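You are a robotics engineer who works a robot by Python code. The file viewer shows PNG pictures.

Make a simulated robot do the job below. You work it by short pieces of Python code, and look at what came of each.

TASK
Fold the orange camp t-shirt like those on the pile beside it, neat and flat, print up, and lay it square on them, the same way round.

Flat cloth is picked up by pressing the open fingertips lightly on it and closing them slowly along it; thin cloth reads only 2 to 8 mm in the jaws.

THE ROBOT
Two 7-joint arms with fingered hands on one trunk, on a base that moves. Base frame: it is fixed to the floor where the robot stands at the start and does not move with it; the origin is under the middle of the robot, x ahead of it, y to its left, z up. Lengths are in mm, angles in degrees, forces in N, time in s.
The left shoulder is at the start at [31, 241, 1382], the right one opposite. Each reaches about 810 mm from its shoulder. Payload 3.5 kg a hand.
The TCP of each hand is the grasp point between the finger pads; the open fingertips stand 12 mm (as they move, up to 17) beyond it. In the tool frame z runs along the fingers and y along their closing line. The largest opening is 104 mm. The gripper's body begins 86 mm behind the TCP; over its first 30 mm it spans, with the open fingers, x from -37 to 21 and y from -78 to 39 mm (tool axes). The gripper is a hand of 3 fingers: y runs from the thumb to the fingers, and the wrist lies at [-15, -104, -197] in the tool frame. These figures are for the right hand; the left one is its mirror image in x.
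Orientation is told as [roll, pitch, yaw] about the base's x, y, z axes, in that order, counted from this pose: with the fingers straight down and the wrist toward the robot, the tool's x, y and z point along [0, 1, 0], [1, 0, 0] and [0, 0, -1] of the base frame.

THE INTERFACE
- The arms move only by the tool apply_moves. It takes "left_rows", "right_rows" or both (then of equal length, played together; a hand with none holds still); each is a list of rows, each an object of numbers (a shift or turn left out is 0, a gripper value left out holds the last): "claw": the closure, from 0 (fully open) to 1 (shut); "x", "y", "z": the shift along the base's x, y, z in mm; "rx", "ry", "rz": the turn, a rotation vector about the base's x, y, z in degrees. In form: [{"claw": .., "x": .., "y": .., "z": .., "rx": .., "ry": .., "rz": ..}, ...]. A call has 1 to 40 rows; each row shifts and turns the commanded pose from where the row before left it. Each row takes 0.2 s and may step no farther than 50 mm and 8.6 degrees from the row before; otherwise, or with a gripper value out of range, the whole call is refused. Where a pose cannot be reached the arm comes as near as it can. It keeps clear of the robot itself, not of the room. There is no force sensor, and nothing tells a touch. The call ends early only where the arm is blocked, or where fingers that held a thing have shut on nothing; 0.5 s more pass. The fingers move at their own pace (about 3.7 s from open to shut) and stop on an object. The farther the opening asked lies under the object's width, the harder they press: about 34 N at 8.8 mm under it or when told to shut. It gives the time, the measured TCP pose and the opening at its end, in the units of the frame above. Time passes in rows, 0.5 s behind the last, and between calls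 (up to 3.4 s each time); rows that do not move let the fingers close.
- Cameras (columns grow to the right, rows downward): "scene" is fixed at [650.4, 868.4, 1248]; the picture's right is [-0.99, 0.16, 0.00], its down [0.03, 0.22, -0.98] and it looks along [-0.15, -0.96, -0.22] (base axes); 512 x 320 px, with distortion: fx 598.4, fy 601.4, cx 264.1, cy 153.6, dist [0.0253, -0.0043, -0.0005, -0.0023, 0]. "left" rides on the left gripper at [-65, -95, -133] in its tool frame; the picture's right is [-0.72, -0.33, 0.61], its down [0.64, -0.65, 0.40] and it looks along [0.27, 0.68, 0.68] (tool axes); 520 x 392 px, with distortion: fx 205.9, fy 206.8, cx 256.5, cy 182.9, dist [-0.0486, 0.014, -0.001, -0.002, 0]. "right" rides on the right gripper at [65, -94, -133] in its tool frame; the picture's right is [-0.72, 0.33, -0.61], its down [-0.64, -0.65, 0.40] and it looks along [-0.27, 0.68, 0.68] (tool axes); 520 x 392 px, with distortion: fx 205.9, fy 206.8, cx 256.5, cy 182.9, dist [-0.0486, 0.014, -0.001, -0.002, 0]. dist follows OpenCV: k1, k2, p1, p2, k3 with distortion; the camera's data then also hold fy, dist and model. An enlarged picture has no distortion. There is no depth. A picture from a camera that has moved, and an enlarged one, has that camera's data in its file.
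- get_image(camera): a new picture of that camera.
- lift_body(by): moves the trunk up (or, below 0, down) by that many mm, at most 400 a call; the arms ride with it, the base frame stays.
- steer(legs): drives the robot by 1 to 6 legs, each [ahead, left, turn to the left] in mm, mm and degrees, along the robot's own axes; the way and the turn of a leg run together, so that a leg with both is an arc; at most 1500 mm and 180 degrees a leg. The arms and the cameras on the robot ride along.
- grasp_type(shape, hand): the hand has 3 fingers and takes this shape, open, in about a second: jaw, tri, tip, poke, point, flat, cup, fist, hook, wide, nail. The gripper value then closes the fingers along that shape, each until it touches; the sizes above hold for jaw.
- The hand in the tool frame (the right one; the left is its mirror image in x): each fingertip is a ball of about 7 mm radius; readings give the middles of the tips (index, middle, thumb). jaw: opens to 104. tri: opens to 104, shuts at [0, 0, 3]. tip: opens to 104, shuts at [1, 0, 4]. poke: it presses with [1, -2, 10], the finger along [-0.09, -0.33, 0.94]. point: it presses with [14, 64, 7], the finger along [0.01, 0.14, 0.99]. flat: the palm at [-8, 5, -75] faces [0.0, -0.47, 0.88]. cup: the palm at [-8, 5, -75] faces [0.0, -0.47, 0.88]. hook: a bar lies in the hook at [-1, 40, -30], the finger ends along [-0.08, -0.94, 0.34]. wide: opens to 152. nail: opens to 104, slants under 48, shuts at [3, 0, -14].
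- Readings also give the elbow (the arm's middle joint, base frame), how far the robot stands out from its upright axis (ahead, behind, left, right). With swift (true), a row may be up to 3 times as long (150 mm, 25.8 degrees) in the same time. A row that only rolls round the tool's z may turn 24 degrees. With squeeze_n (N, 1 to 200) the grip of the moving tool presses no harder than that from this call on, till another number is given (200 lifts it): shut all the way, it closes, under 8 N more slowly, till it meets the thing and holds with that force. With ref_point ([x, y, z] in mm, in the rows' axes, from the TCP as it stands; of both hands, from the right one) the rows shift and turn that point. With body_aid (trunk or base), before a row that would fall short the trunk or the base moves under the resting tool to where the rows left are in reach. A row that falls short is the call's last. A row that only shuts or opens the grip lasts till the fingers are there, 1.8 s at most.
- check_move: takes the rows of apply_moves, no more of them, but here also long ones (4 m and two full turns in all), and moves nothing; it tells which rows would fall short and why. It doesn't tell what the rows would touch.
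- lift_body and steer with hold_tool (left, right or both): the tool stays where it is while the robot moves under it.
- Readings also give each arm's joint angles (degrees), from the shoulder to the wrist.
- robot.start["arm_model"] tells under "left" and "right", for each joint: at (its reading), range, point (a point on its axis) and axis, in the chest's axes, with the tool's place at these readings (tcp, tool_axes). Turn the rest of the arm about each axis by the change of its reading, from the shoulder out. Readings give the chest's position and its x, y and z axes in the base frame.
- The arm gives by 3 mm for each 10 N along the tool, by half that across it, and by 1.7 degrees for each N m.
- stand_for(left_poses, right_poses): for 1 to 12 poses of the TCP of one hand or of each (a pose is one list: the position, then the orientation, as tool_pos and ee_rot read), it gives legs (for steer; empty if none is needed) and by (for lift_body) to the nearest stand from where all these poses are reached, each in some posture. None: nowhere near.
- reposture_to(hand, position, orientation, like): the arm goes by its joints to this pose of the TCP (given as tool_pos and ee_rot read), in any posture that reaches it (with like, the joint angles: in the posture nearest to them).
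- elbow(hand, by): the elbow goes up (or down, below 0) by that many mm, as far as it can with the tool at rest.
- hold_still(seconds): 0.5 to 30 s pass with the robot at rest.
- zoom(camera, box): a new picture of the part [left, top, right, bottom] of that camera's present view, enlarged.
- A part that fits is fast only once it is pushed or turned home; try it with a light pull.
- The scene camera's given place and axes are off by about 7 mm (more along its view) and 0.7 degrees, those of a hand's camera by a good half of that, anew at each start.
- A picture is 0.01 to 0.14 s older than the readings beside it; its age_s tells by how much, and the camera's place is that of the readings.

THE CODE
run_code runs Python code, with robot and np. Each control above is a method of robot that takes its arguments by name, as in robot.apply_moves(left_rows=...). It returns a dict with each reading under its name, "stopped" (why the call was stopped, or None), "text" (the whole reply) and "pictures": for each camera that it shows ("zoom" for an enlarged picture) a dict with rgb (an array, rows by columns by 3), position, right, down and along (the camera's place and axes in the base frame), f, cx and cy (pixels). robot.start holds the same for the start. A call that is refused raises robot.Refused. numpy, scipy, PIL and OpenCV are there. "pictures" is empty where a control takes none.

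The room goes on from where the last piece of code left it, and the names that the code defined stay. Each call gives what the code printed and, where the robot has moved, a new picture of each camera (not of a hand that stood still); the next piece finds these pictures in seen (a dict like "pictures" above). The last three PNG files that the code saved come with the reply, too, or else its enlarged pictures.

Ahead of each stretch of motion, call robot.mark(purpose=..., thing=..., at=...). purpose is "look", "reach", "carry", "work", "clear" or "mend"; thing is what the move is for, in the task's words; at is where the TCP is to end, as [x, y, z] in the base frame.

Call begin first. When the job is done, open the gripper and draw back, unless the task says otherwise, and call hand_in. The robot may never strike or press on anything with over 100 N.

Request:
begin()

```text
The code runs in /workdir/runs/start0.
t: 0.0
left_tool_pos: [346.2, -0.7, 1059.0]
left_ee_rot: [-0.1, 0.1, 0.0]
left_finger_gap: 103.6
left_shape: jaw
left_fingertips: [[-5.5, 58.2, 2.8], [11.0, 59.4, 3.2], [-0.1, -58.1, 2.3]]
left_joint angles: [76.5, 12.9, -103.5, 121.6, 34.1, -97.6, 111.1]
left_elbow: [319.0, 281.0, 1297.0]
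right_tool_pos: [259.4, -372.3, 1008.7]
right_ee_rot: [0.1, 0.0, 0.1]
right_finger_gap: 103.6
right_shape: jaw
right_fingertips: [[5.8, 58.0, 3.1], [-11.3, 59.3, 3.6], [0.7, -59.4, 1.8]]
right_joint angles: [-48.2, 42.3, 24.2, 138.3, 32.6, -55.5, 21.4]
right_elbow: [-117.0, -452.0, 1223.0]
trunk travel left (down, up): [-476.0, 278.0]
robot x, y, heading: [-2.1, 0.7, -0.0]
stands out: [420.0, 240.0, 350.0, 530.0]
chest position: [10.7, 0.0, 1382.3]
chest axes: [[0.9996, 0.0, -0.0297], [0.0, 1.0, 0.0], [0.0297, 0.0, 0.9996]]
at 0 s; pictures: scene, right, left
```

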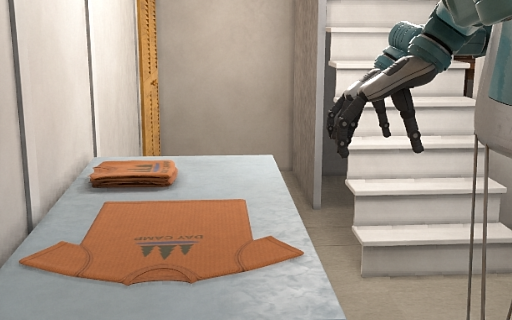

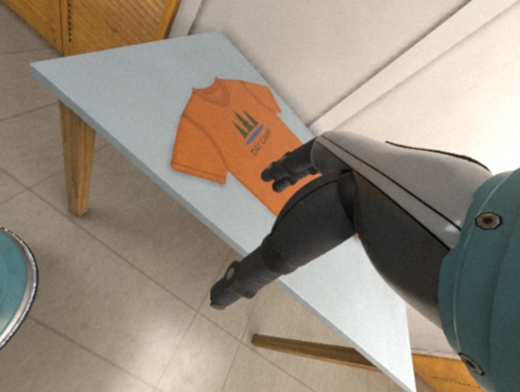

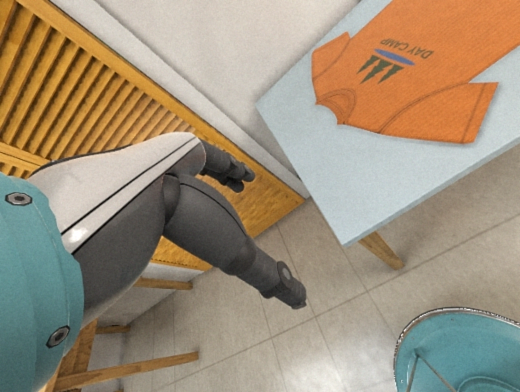

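```python
import numpy as np, cv2
from PIL import Image
print(robot.start.keys())
for k,v in robot.start['pictures'].items():
    print(k,{a:(b if a!='rgb' else b.shape) for a,b in v.items()})
print(robot.start['arm_model'])
z1=robot.zoom(camera='scene',box=[70,140,200,210])
z2=robot.zoom(camera='scene',box=[0,140,320,320])
for z in (z1,z2):
    print({a:(b if a!='rgb' else b.shape) for a,b in z['pictures']['zoom'].items()})
```

```text
dict_keys(['stopped', 'text', 't', 'left_tool_pos', 'left_ee_rot', 'left_finger_gap', 'left_shape', 'left_fingertips', 'left_joint angles', 'left_elbow', 'right_tool_pos', 'right_ee_rot', 'right_finger_gap', 'right_shape', 'right_fingertips', 'right_joint angles', 'right_elbow', 'trunk travel left (down, up)', 'robot x, y, heading', 'stands out', 'chest position', 'chest axes', 'pictures', 'arm_model'])
scene {'position': array([ 650.4,  868.4, 1248. ]), 'right': array([-0.9876,  0.1571,  0.    ]), 'down': array([ 0.0345,  0.217 , -0.9756]), 'along': array([-0.1533, -0.9634, -0.2198]), 'f': 598.4, 'cx': 264.1, 'cy': 153.6, 'fy': 601.4, 'dist': array([ 0.0253, -0.0043, -0.0005, -0.0023,  0.    ]), 'model': 'radial', 'age_s': 0.115, 'rgb': (320, 512, 3)}
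right {'position': array([ 165.3, -308. , 1141.7]), 'right': array([ 0.3262, -0.7195,  0.6132]), 'down': array([-0.6526, -0.6406, -0.4046]), 'along': array([ 0.6839, -0.2682, -0.6785]), 'f': 205.9, 'cx': 256.5, 'cy': 182.9, 'fy': 206.8, 'dist': array([-0.0486,  0.014 , -0.001 , -0.002 ,  0.    ]), 'model': 'radial', 'age_s': 0.043, 'rgb': (392, 520, 3)}
left {'position': array([ 252.1,  -65.3, 1192.1]), 'right': array([-0.3283, -0.7195, -0.6119]), 'down': array([-0.6521,  0.6413, -0.4043]), 'along': array([ 0.6834,  0.2663, -0.6798]), 'f': 205.9, 'cx': 256.5, 'cy': 182.9, 'fy': 206.8, 'dist': array([-0.0486,  0.014 , -0.001 , -0.002 ,  0.    ]), 'model': 'radial', 'age_s': 0.022, 'rgb': (392, 520, 3)}
{'left': {'at': [76.54, 12.92, -103.54, 121.58, 34.1, -97.64, 111.11], 'range': [[-66.0, 170.0], [-23.0, 147.0], [-147.0, 147.0], [2.0, 144.0], [-164.0, 164.0], [-115.0, 115.0], [-172.0, 172.0]], 'point': [[20.0, 173.5, 0.0], [20.0, 240.5, 0.0], [105.8, 260.7, -20.5], [310.4, 280.7, -76.4], [303.6, 189.6, -96.7], [235.0, 14.6, -119.1], [269.3, 14.5, -162.0]], 'axis': [[0.0, -1.0, 0.0], [0.2327, 0.0, 0.9725], [-0.9479, -0.2236, 0.2268], [-0.2772, 0.2282, -0.9333], [0.3627, 0.9244, 0.1183], [-0.7283, 0.3604, -0.5828], [-0.6244, 0.0013, 0.7811]], 'slides': [False, False, False, False, False, False, False], 'tcp': [345.0, -0.8, -313.2], 'tool_axes': [[0.0009, 1.0, -0.0009], [0.9996, -0.0009, 0.0286], [0.0286, -0.0009, -0.9996]]}, 'right': {'at': [-48.18, 42.33, 24.22, 138.35, 32.56, -55.54, 21.38], 'range': [[-66.0, 170.0], [-23.0, 147.0], [-147.0, 147.0], [2.0, 144.0], [-164.0, 164.0], [-115.0, 115.0], [-172.0, 172.0]], 'point': [[20.0, -173.5, 0.0], [20.0, -240.5, 0.0], [-29.8, -301.5, -44.6], [-122.8, -452.3, -162.9], [-30.9, -444.8, -179.5], [149.4, -387.7, -172.1], [183.8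, -387.7, -215.0]], 'axis': [[0.0, -1.0, 0.0], [-0.6669, 0.0, 0.7452], [-0.5509, -0.6734, -0.493], [0.184, -0.6742, 0.7153], [0.9526, 0.3016, 0.0391], [0.2854, -0.9311, 0.2273], [0.6257, 0.0014, -0.7801]], 'slides': [False, False, False, False, False, False, False], 'tcp': [259.7, -372.4, -366.1], 'tool_axes': [[-0.001, 1.0, 0.0009], [0.9995, 0.001, 0.0302], [0.0302, 0.0009, -0.9995]]}}
{'position': array([ 650.4,  868.4, 1248. ]), 'right': array([-0.9876,  0.1571,  0.    ]), 'down': array([ 0.0345,  0.217 , -0.9756]), 'along': array([-0.1533, -0.9634, -0.2198]), 'f': 2372.2, 'cx': 765.7, 'cy': 75.4, 'age_s': 0.115, 'rgb': (320, 512, 3)}
{'position': array([ 650.4,  868.4, 1248. ]), 'right': array([-0.9876,  0.1571,  0.    ]), 'down': array([ 0.0345,  0.217 , -0.9756]), 'along': array([-0.1533, -0.9634, -0.2198]), 'f': 963.4, 'cx': 421.8, 'cy': 51.4, 'age_s': 0.115, 'rgb': (320, 512, 3)}
at 0 s; pictures: 002_zoom.png, 003_zoom.png
```

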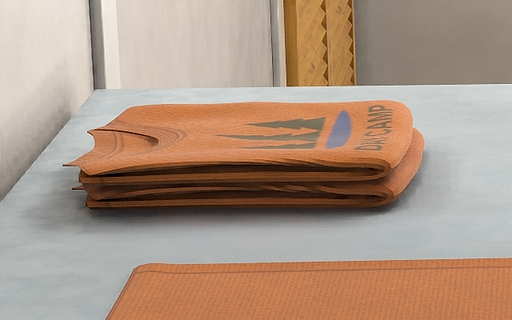

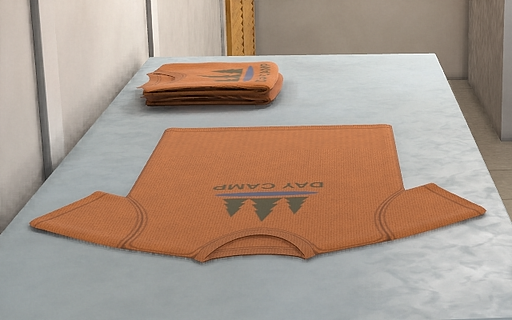

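```python
import os, pickle
def save(p,name,scale=1):
    im=Image.fromarray(p['rgb'])
    if scale!=1: im=im.resize((int(im.width*scale),int(im.height*scale)),Image.LANCZOS)
    im.save(name)
Z={}
def zz(cam,box,name,scale=2):
    p=robot.zoom(camera=cam,box=box)['pictures']['zoom']
    Z[name]=p
    save(p,name+'.png',scale)
    return p
zz('scene',[85,150,135,195],'pl',2.5)
zz('scene',[135,150,185,195],'pr',2.5)
zz('scene',[85,145,185,200],'pall',2.5)
print(os.getcwd())
```

```text
/workdir/runs/start0
at 0 s; pictures: pl.png, pr.png, pall.png
```

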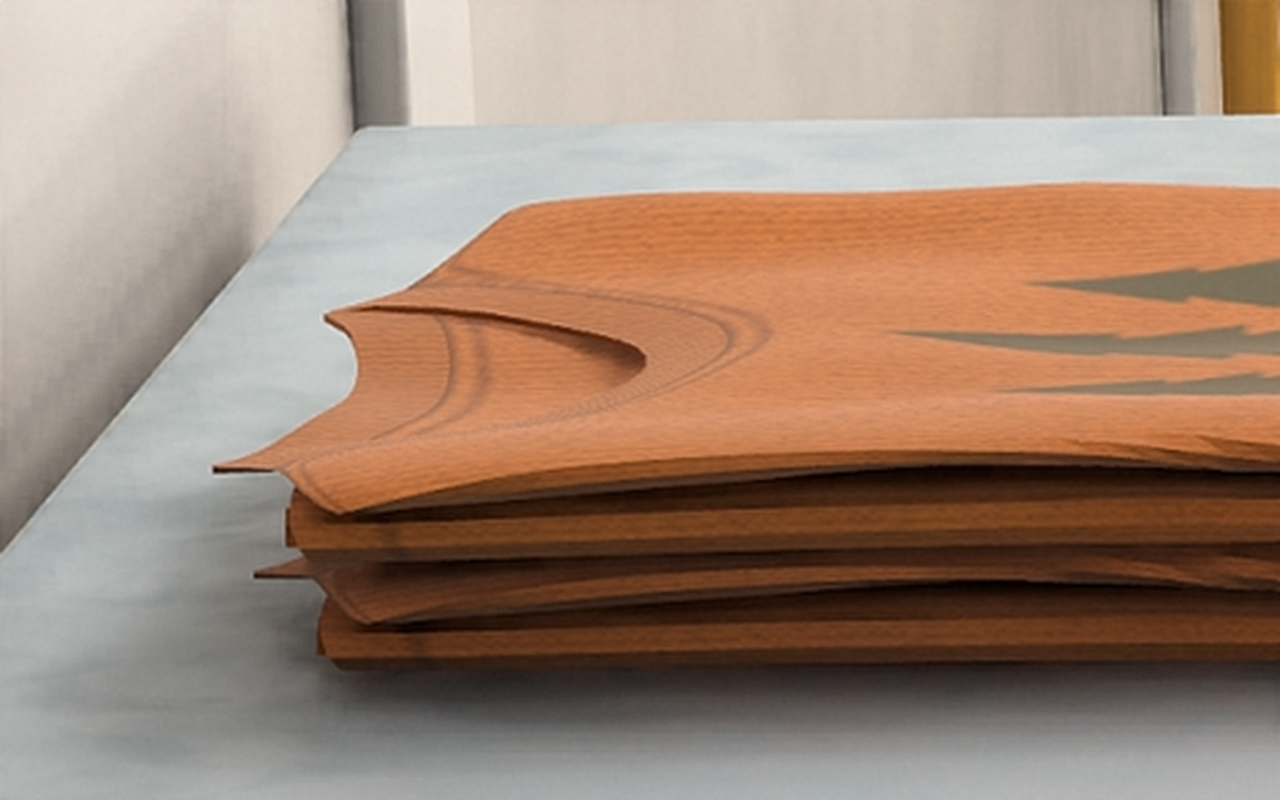

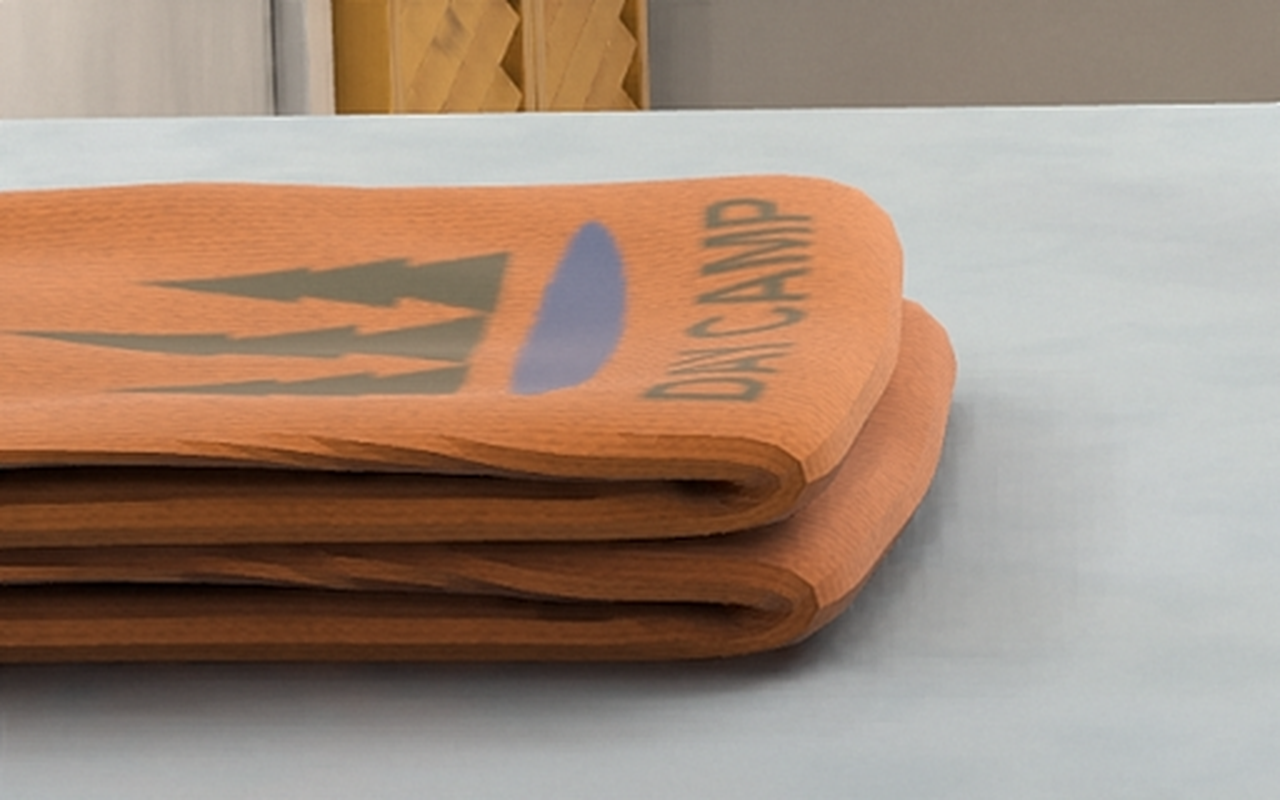

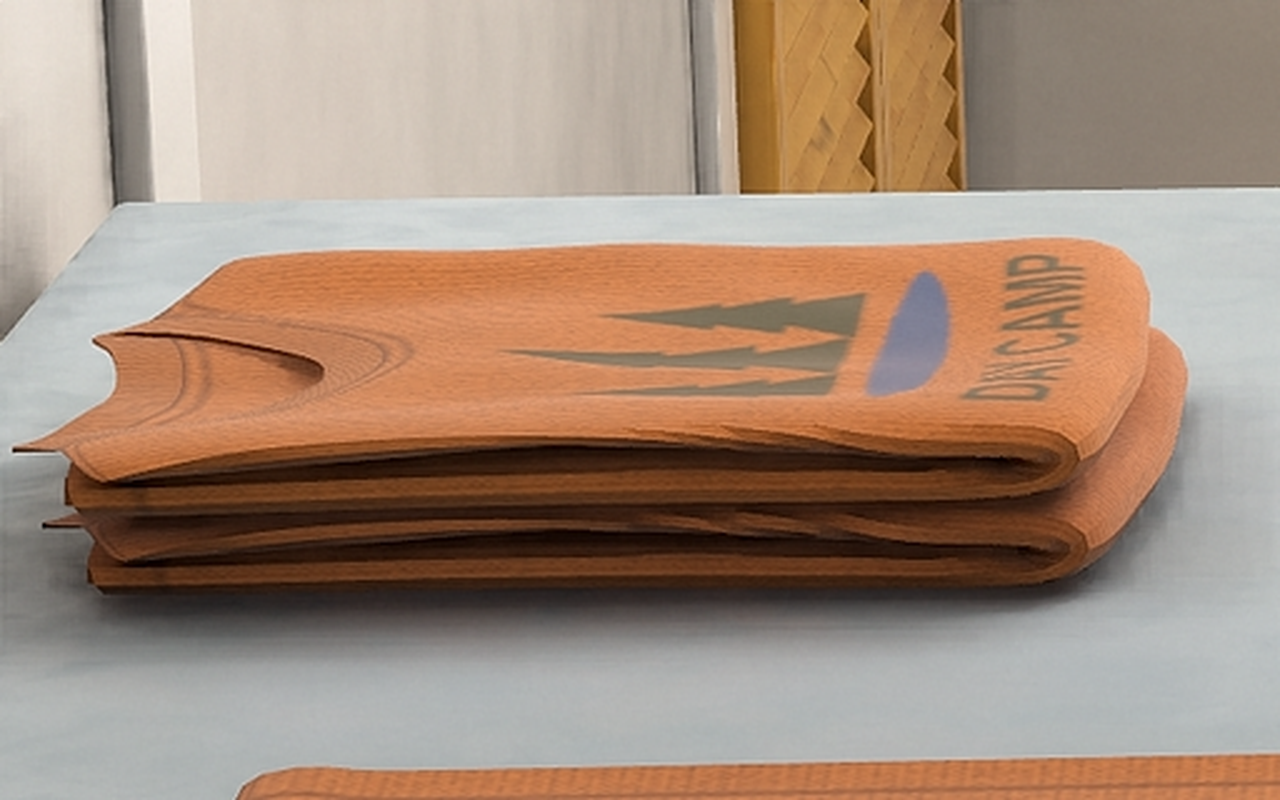

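```python
zz('scene',[0,170,320,320],'s_all',2.5)
zz('left',[290,0,520,170],'l_all',2.5)
zz('right',[150,60,330,230],'r_all',2.5)
for k in ['s_all','l_all','r_all']:
    print({a:(b if a!='rgb' else b.shape) for a,b in Z[k].items()})
```

```text
{'position': array([ 650.4,  868.4, 1248. ]), 'right': array([-0.9876,  0.1571,  0.    ]), 'down': array([ 0.0345,  0.217 , -0.9756]), 'along': array([-0.1533, -0.9634, -0.2198]), 'f': 963.4, 'cx': 421.8, 'cy': 51.4, 'age_s': 0.115, 'rgb': (320, 512, 3)}
{'position': array([ 252.1,  -65.3, 1192.1]), 'right': array([-0.3283, -0.7195, -0.6119]), 'down': array([-0.6521,  0.6413, -0.4043]), 'along': array([ 0.6834,  0.2663, -0.6798]), 'f': 439.3, 'cx': -71.8, 'cy': 411.9, 'age_s': 0.022, 'rgb': (392, 520, 3)}
{'position': array([ 165.3, -308. , 1141.7]), 'right': array([ 0.3262, -0.7195,  0.6132]), 'down': array([-0.6526, -0.6406, -0.4046]), 'along': array([ 0.6839, -0.2682, -0.6785]), 'f': 467.3, 'cx': 297.7, 'cy': 283.7, 'age_s': 0.043, 'rgb': (392, 520, 3)}
at 0 s; pictures: s_all.png, l_all.png, r_all.png
```

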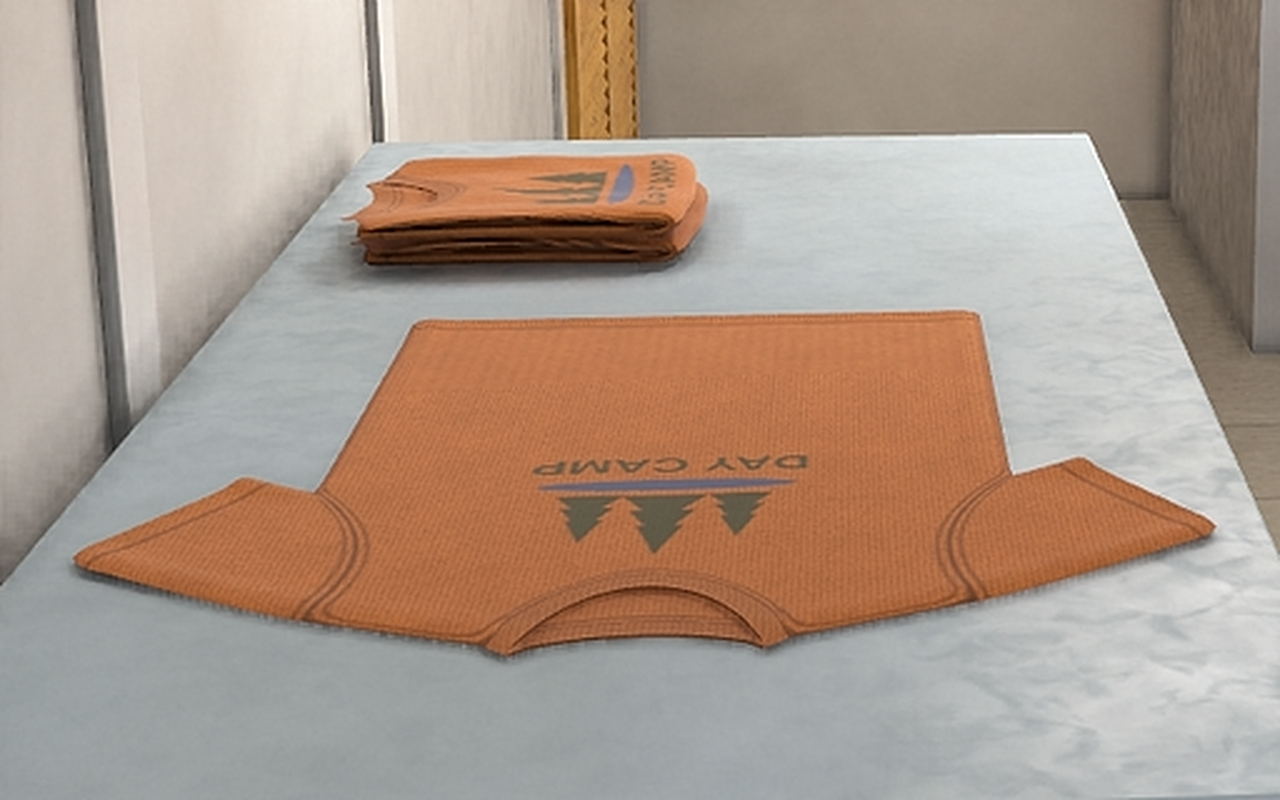

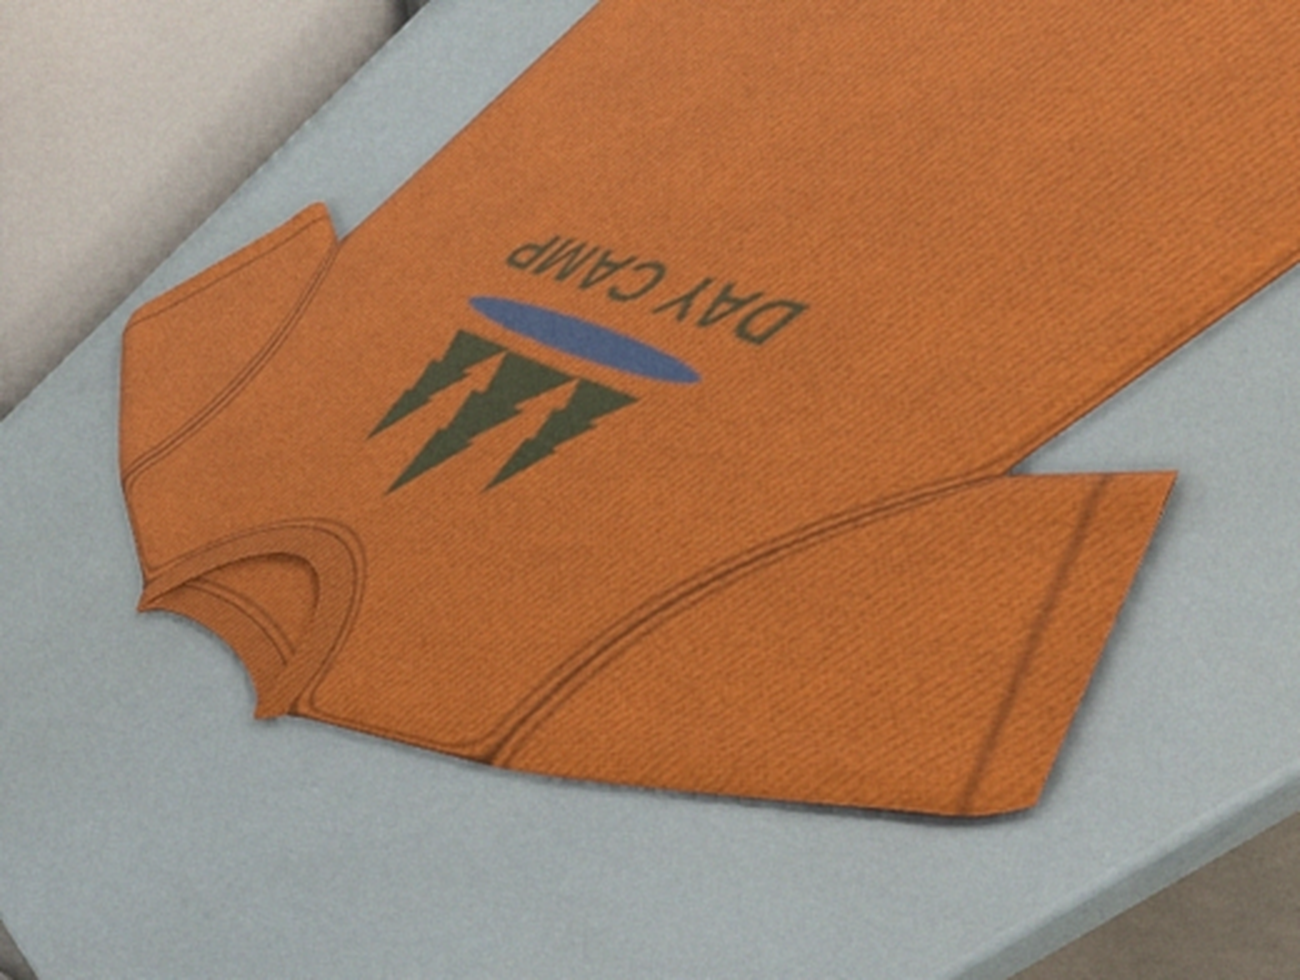

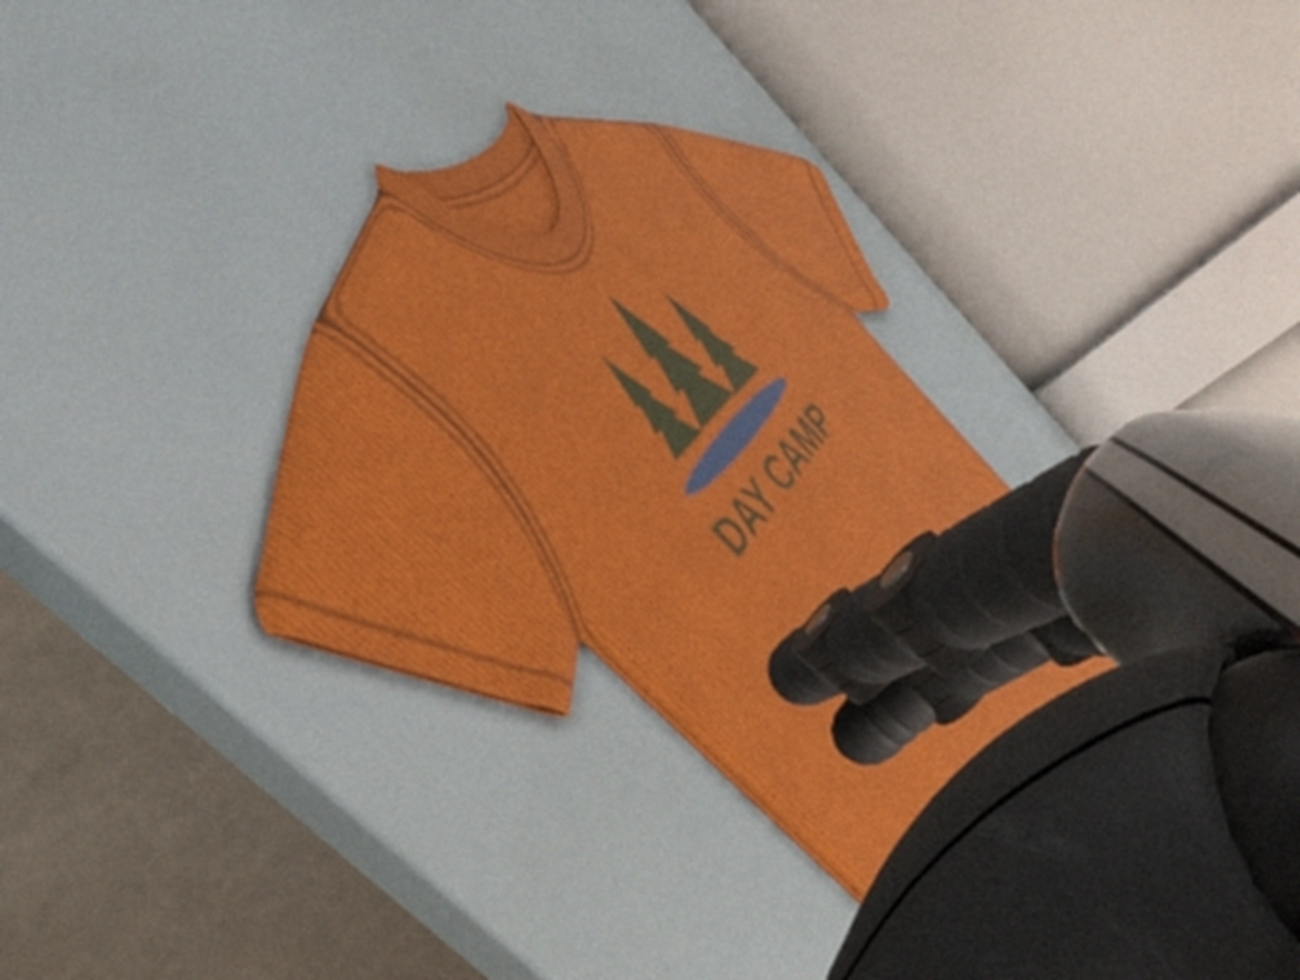

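```python
def ray(p,u,v,scale=1):
    u=(u+0.5)/scale-0.5; v=(v+0.5)/scale-0.5
    fy=p.get('fy',p['f'])
    if 'dist' in p:
        K=np.array([[p['f'],0,p['cx']],[0,fy,p['cy']],[0,0,1]])
        x,y=cv2.undistortPoints(np.array([[[u,v]]],float),K,np.array(p['dist']))[0,0]
    else:
        x=(u-p['cx'])/p['f']; y=(v-p['cy'])/fy
    d=np.array(p['along'])+x*np.array(p['right'])+y*np.array(p['down'])
    return np.array(p['position'],float),d/np.linalg.norm(d)
def tri(rs):
    A=np.zeros((3,3));b=np.zeros(3)
    for o,d in rs:
        M=np.eye(3)-np.outer(d,d);A+=M;b+=M@o
    X=np.linalg.solve(A,b)
    return X,[round(float(np.linalg.norm(np.cross(X-o,d))),1) for o,d in rs]
def onz(p,u,v,z,scale=1):
    o,d=ray(p,u,v,scale); return o+d*(z-o[2])/d[2]
def proj(p,X):
    X=np.atleast_2d(np.array(X,float))-p['position']
    c=np.stack([X@p['right'],X@p['down'],X@p['along']],1)
    x=c[:,0]/c[:,2];y=c[:,1]/c[:,2]
    if 'dist' in p:
        k1,k2,p1,p2,k3=p['dist'];r2=x*x+y*y;f=1+k1*r2+k2*r2*r2+k3*r2**3
        x,y=x*f+2*p1*x*y+p2*(r2+2*x*x), y*f+p1*(r2+2*y*y)+2*p2*x*y
    return np.stack([p['cx']+p['f']*x,p['cy']+p.get('fy',p['f'])*y],1)
pts={'tree_mid':((655,554),(385,494),(611,296)),
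'tree_near':((737,537),(483,492),(607,359)),
'tree_far':((578,543),(368,439),(669,294)),
'collar_near':((768,647),(256,717),(377,165)),
'collar_far':((501,655),(138,609),(510,102)),
'pit_near':((1011,474),(1006,474),(582,640)),
'pit_far':((316,492),(340,241),(857,313)),
'slv_near_low':((1086,458),(1176,471),(568,714)),
'slv_far_low':((243,478),(322,203),(888,306)),
'slv_near_top':((1216,527),(1036,806),(262,630)),
'slv_far_top':((74,558),(127,325),(815,163)),
'lake_near':((795,482),(701,379),(686,493)),
'lake_far':((538,489),(468,301),(786,379)),
}
np.set_printoptions(precision=1,suppress=True)
for k,(a,b,c) in pts.items():
    rs=[ray(Z['s_all'],*a,2.5),ray(Z['l_all'],*b,2.5),ray(Z['r_all'],*c,2.5)]
    print(k,tri(rs),tri(rs[1:]),tri(rs[:2]))
```

```text
tree_mid (array([ 676.5, -279.9,  782.3]), [8.9, 3.4, 6.8]) (array([ 686.7, -282.6,  779.6]), [2.2, 2.2]) (array([ 674. , -275.9,  781.6]), [5.6, 5.6])
tree_near (array([ 636.2, -298.3,  781.8]), [9.8, 3.7, 7.6]) (array([ 647.2, -301.7,  778.3]), [2.5, 2.5]) (array([ 633.3, -293.6,  781.2]), [6.2, 6.2])
tree_far (array([ 714.4, -300. ,  782.3]), [8.4, 2.8, 7.1]) (array([ 724.6, -302.8,  779.8]), [2.8, 2.8]) (array([ 711.8, -296. ,  781.3]), [5.0, 5.0])
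collar_near (array([ 626.1, -168.9,  779.2]), [9.6, 3.5, 7.0]) (array([ 635.5, -170.2,  776.7]), [2.0, 2.0]) (array([ 623.5, -165.6,  778.4]), [6.2, 6.2])
collar_far (array([ 744.1, -177. ,  778.7]), [6.9, 2.3, 6.0]) (array([ 753.6, -177.9,  775.9]), [2.4, 2.4]) (array([ 741.8, -174. ,  777.9]), [4.0, 4.0])
pit_near (array([ 486.7, -366.5,  781.2]), [10.7, 3.7, 7.5]) (array([ 493.7, -370.2,  780.1]), [2.1, 2.1]) (array([ 484.1, -362.5,  780.3]), [6.9, 6.9])
pit_far (array([ 853.5, -391.7,  781.6]), [6.5, 3.5, 6.8]) (array([ 869.8, -396.9,  775.7]), [3.3, 3.3]) (array([ 850.4, -386. ,  781.2]), [3.4, 3.4])
slv_near_low (array([ 446.7, -376.2,  786.4]), [14.3, 6.3, 8.8]) (array([ 456.8, -382.1,  783.2]), [1.5, 1.5]) (array([ 443.7, -370. ,  786.4]), [10.0, 10.0])
slv_far_low (array([ 892. , -408.3,  783.2]), [3.8, 2.5, 4.5]) (array([ 904. , -412.2,  778.7]), [2.3, 2.3]) (array([ 889.8, -404.3,  783.1]), [1.7, 1.7])
slv_near_top (array([ 394.4, -276.1,  780.2]), [11.9, 4.5, 7.5]) (array([ 399.2, -278.5,  782.9]), [1.5, 1.5]) (array([ 391.5, -274.6,  778.5]), [8.2, 8.2])
slv_far_top (array([ 957.5, -311.7,  781.3]), [3.8, 5.1, 7.1]) (array([ 980.5, -315.6,  771.6]), [4.6, 4.6]) (array([ 953.6, -305.3,  781.6]), [0.7, 0.7])
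lake_near (array([ 602.4, -367.8,  783.1]), [9.4, 3.6, 6.4]) (array([ 609.9, -371.2,  782.1]), [1.7, 1.7]) (array([ 600.2, -364.3,  782.1]), [6.3, 6.3])
lake_far (array([ 737.8, -376.5,  782.9]), [7.9, 3.9, 7.0]) (array([ 752.9, -381.9,  776.7]), [2.7, 2.7]) (array([ 734.8, -370.5,  782.9]), [4.7, 4.7])
at 0 s; pictures: none, as the robot has not moved
```

```python
zz('scene',[315,85,435,165],'s_hand',2.5)
def topdown(p,z,xr=(300,1100),yr=(-1250,100),s=1.0):
    # picture: up=+x, left=+y
    xs=np.arange(xr[1],xr[0],-1/s); ys=np.arange(yr[1],yr[0],-1/s)
    Y,X=np.meshgrid(ys,xs)
    P=np.stack([X.ravel(),Y.ravel(),np.full(X.size,z)],1)
    uv=proj(p,P).astype(np.float32)
    dep=(P-p['position'])@p['along']
    d=P-p['position']; cosang=dep/np.linalg.norm(d,axis=1)
    uv[cosang<0.45]=-100
    im=cv2.remap(p['rgb'],uv[:,0].reshape(X.shape),uv[:,1].reshape(X.shape),cv2.INTER_CUBIC)
    return im
def grid(im,xr,yr,s,step=100):
    im=im.copy()
    for x in range(int(np.ceil(xr[0]/step))*step,xr[1]+1,step):
        r=int(round((xr[1]-x)*s)); cv2.line(im,(0,r),(im.shape[1],r),(255,255,255),1); cv2.putText(im,str(x),(2,r-2),0,0.45,(255,255,0),1)
    for y in range(int(np.ceil(yr[0]/step))*step,yr[1]+1,step):
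        c=int(round((yr[1]-y)*s)); cv2.line(im,(c,0),(c,im.shape[0]),(255,255,255),1); cv2.putText(im,str(y),(c+2,12),0,0.45,(255,255,0),1)
    return im
xr=(250,1100);yr=(-1400,300)
S0=robot.start['pictures']
Image.fromarray(grid(topdown(S0['scene'],780,xr,yr,0.8),xr,yr,0.8)).save('td_s.png')
Image.fromarray(grid(topdown(S0['right'],780,xr,yr,0.8),xr,yr,0.8)).save('td_r.png')
```

```text
at 0 s; pictures: s_hand.png, td_s.png, td_r.png
```

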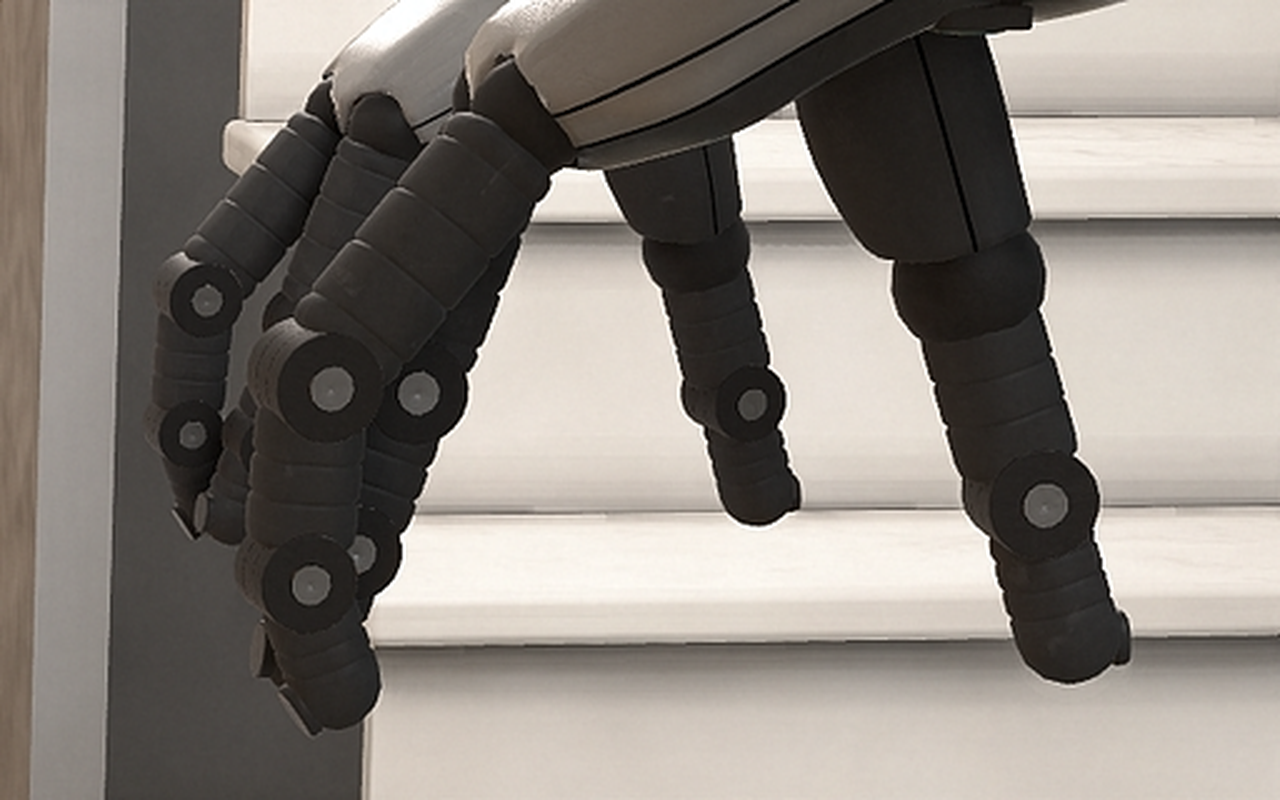

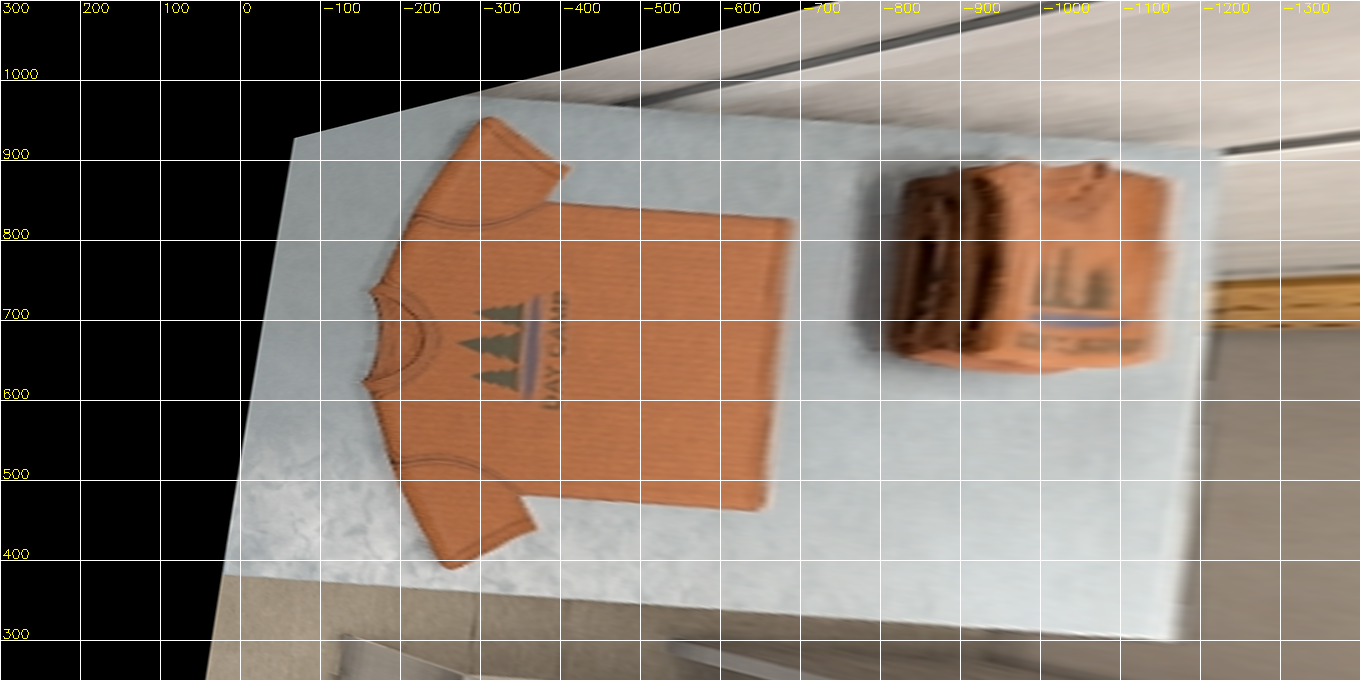

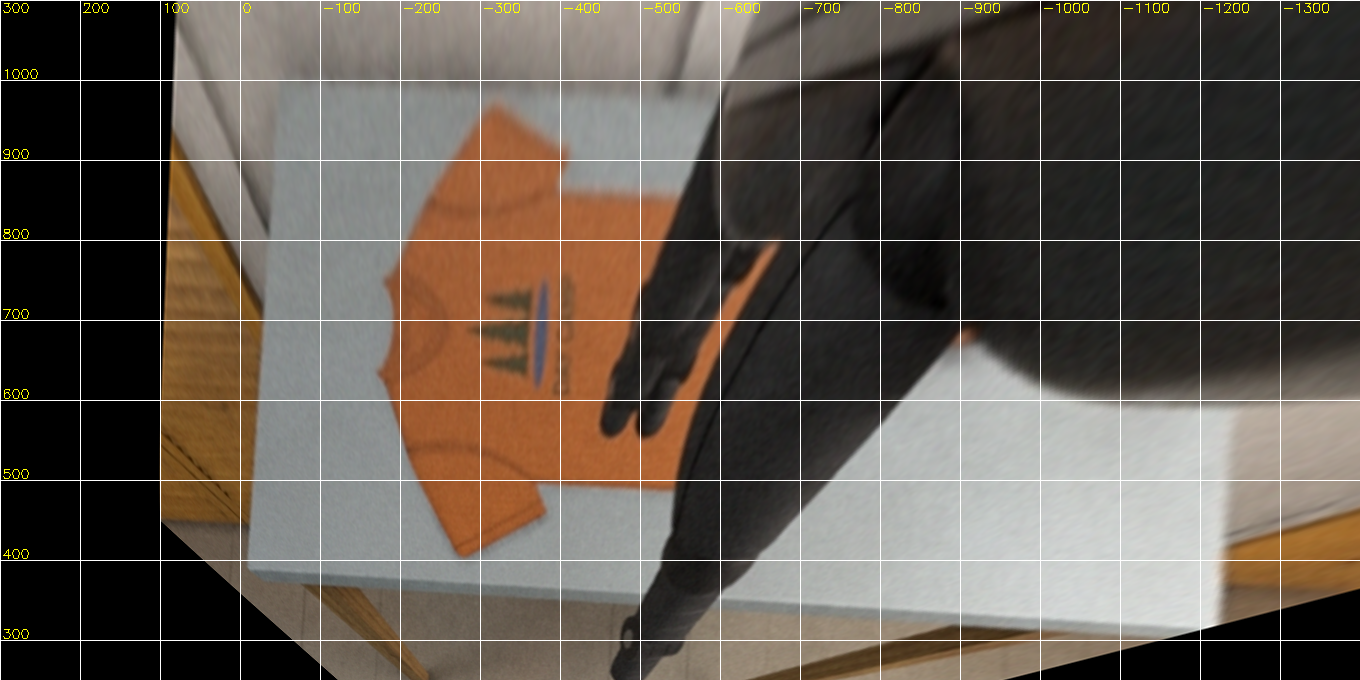

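```python
zz('scene',[120,255,205,300],'s_neck',2.5)
zz('left',[440,60,520,150],'l_slv',2.5)
zz('right',[160,135,245,200],'r_slv',2.5)
```

```text
at 0 s; pictures: s_neck.png, l_slv.png, r_slv.png
```

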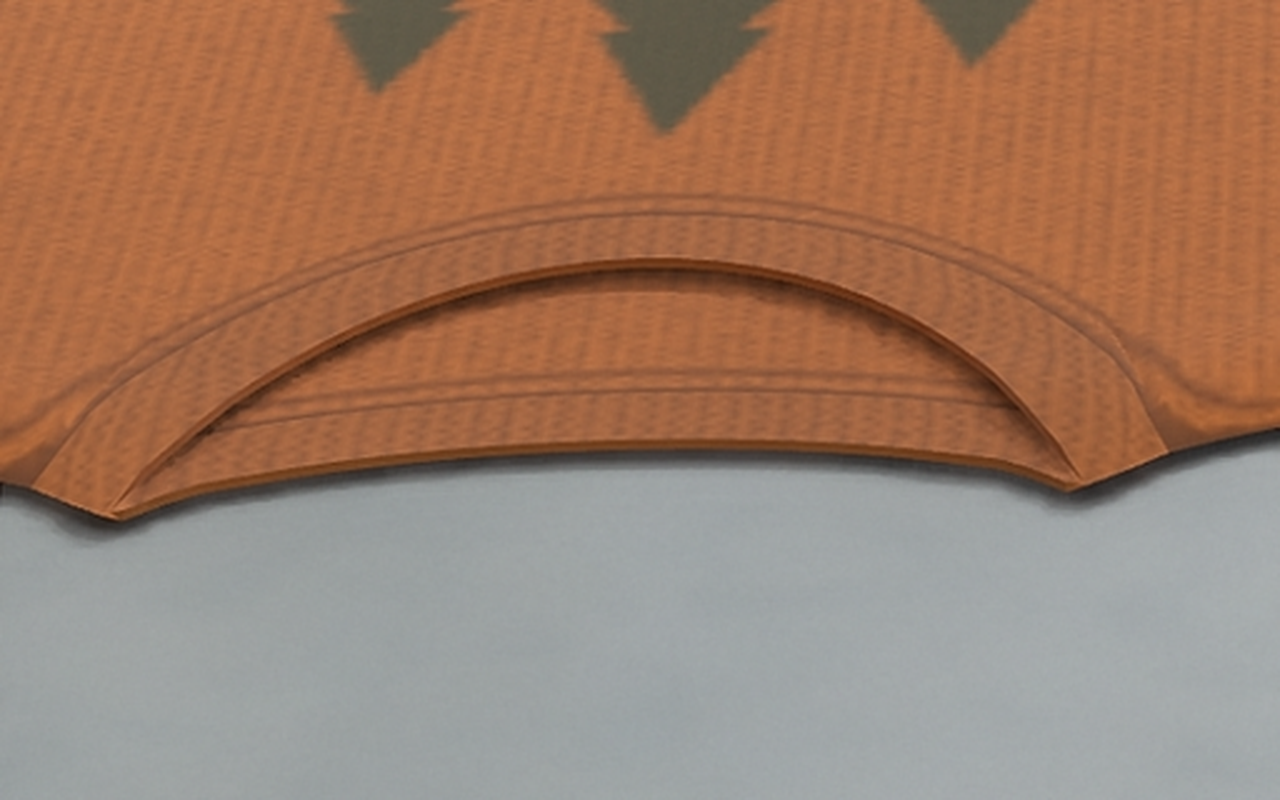

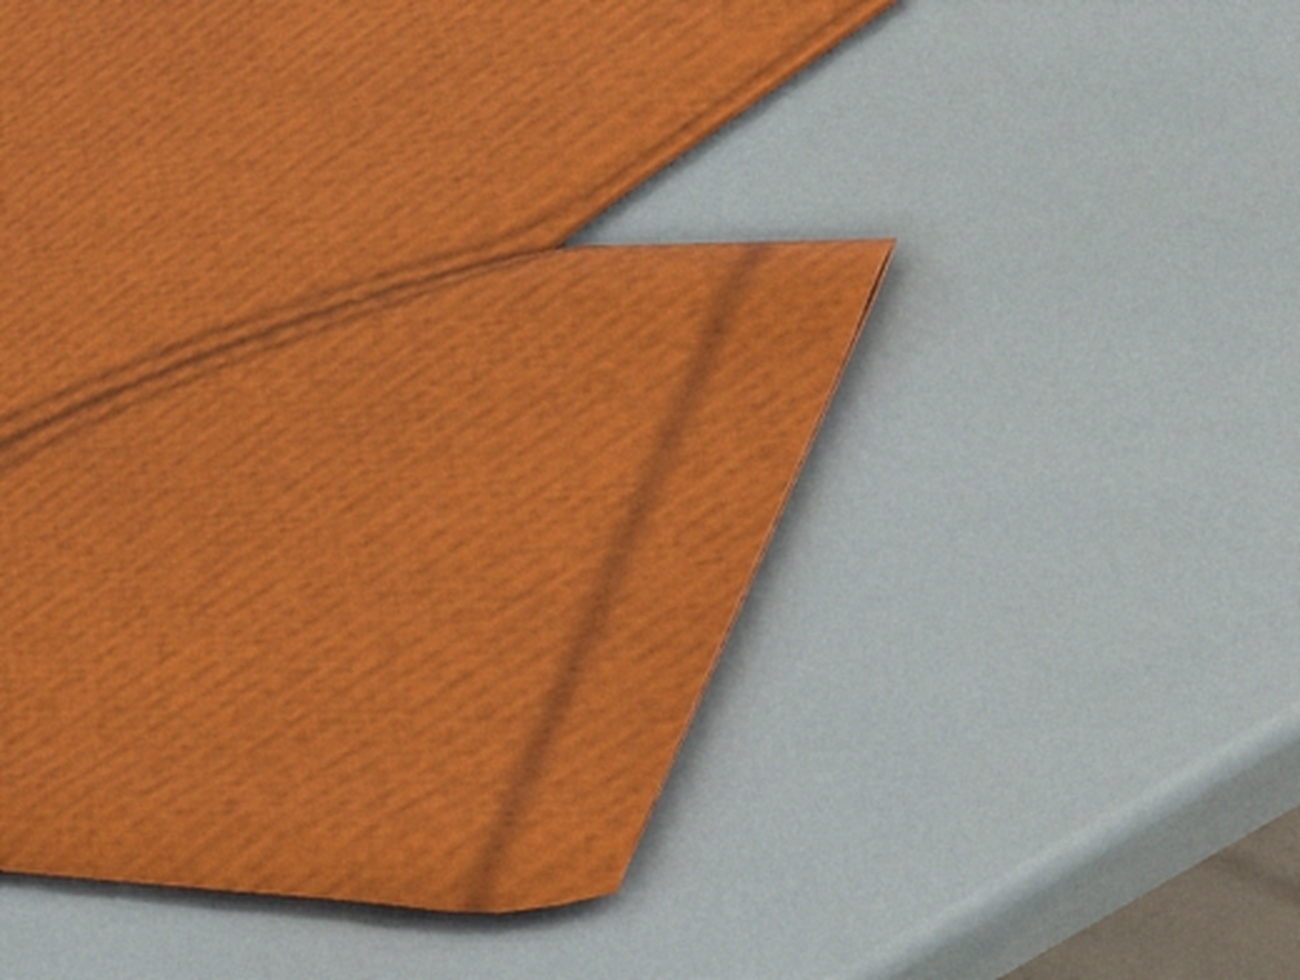

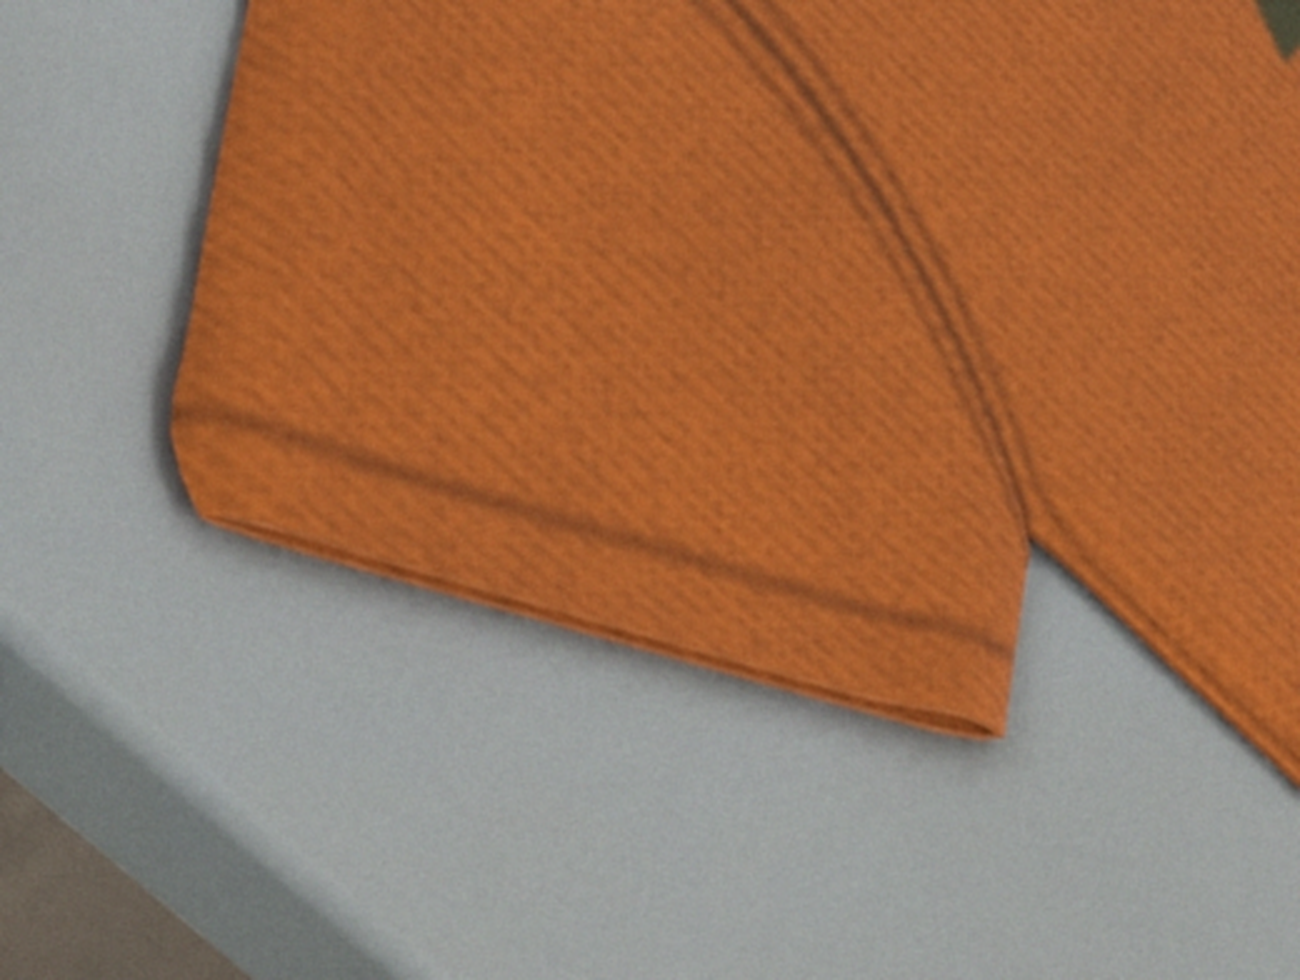

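```python
from scipy.spatial.transform import Rotation as Rot
R0=np.array([[0,1,0],[1,0,0],[0,0,-1]],float).T
def Rtool(rpy): return Rot.from_euler('xyz',rpy,degrees=True).as_matrix()@R0
def rpy_of(R): return Rot.from_matrix(R@R0.T).as_euler('xyz',degrees=True)
def tips(st,h):
    R=Rtool(st[h+'_ee_rot']); return np.array(st[h+'_tool_pos'])+np.array(st[h+'_fingertips'])@R.T
st=robot.start
for h in ('left','right'):
    print(h,tips(st,h),(proj(Z['s_hand'],tips(st,h))+.5)*2.5-.5, proj(S0[h],tips(st,h)))
zz('left',[210,140,330,320],'l_f',2.5)
zz('right',[190,140,310,320],'r_f',2.5)
for h,k in (('left','l_f'),('right','r_f')):
    print((proj(Z[k],tips(st,h))+.5)*2.5-.5)
```

```text
left [[ 404.4   -6.2 1056.1]
 [ 405.6   10.3 1055.7]
 [ 288.1   -0.8 1056.8]] [[213.4 614.3]
 [234.9 639.9]
 [949.  592.6]] [[247.5 176.6]
 [236.4 186.3]
 [293.6 293.2]]
right [[ 317.4 -366.4 1005.6]
 [ 318.7 -383.5 1005.1]
 [ 200.  -371.7 1006.9]] [[152.2 486.7]
 [126.  474.7]
 [667.4 460.6]] [[264.4 176.3]
 [275.9 186.2]
 [217.3 294.8]]
[[526.6 197.2]
 [467.3 248.4]
 [776.5 826.7]]
[[727.  195. ]
 [788.6 248. ]
 [472.1 835.7]]
at 0 s; pictures: l_f.png, r_f.png
```

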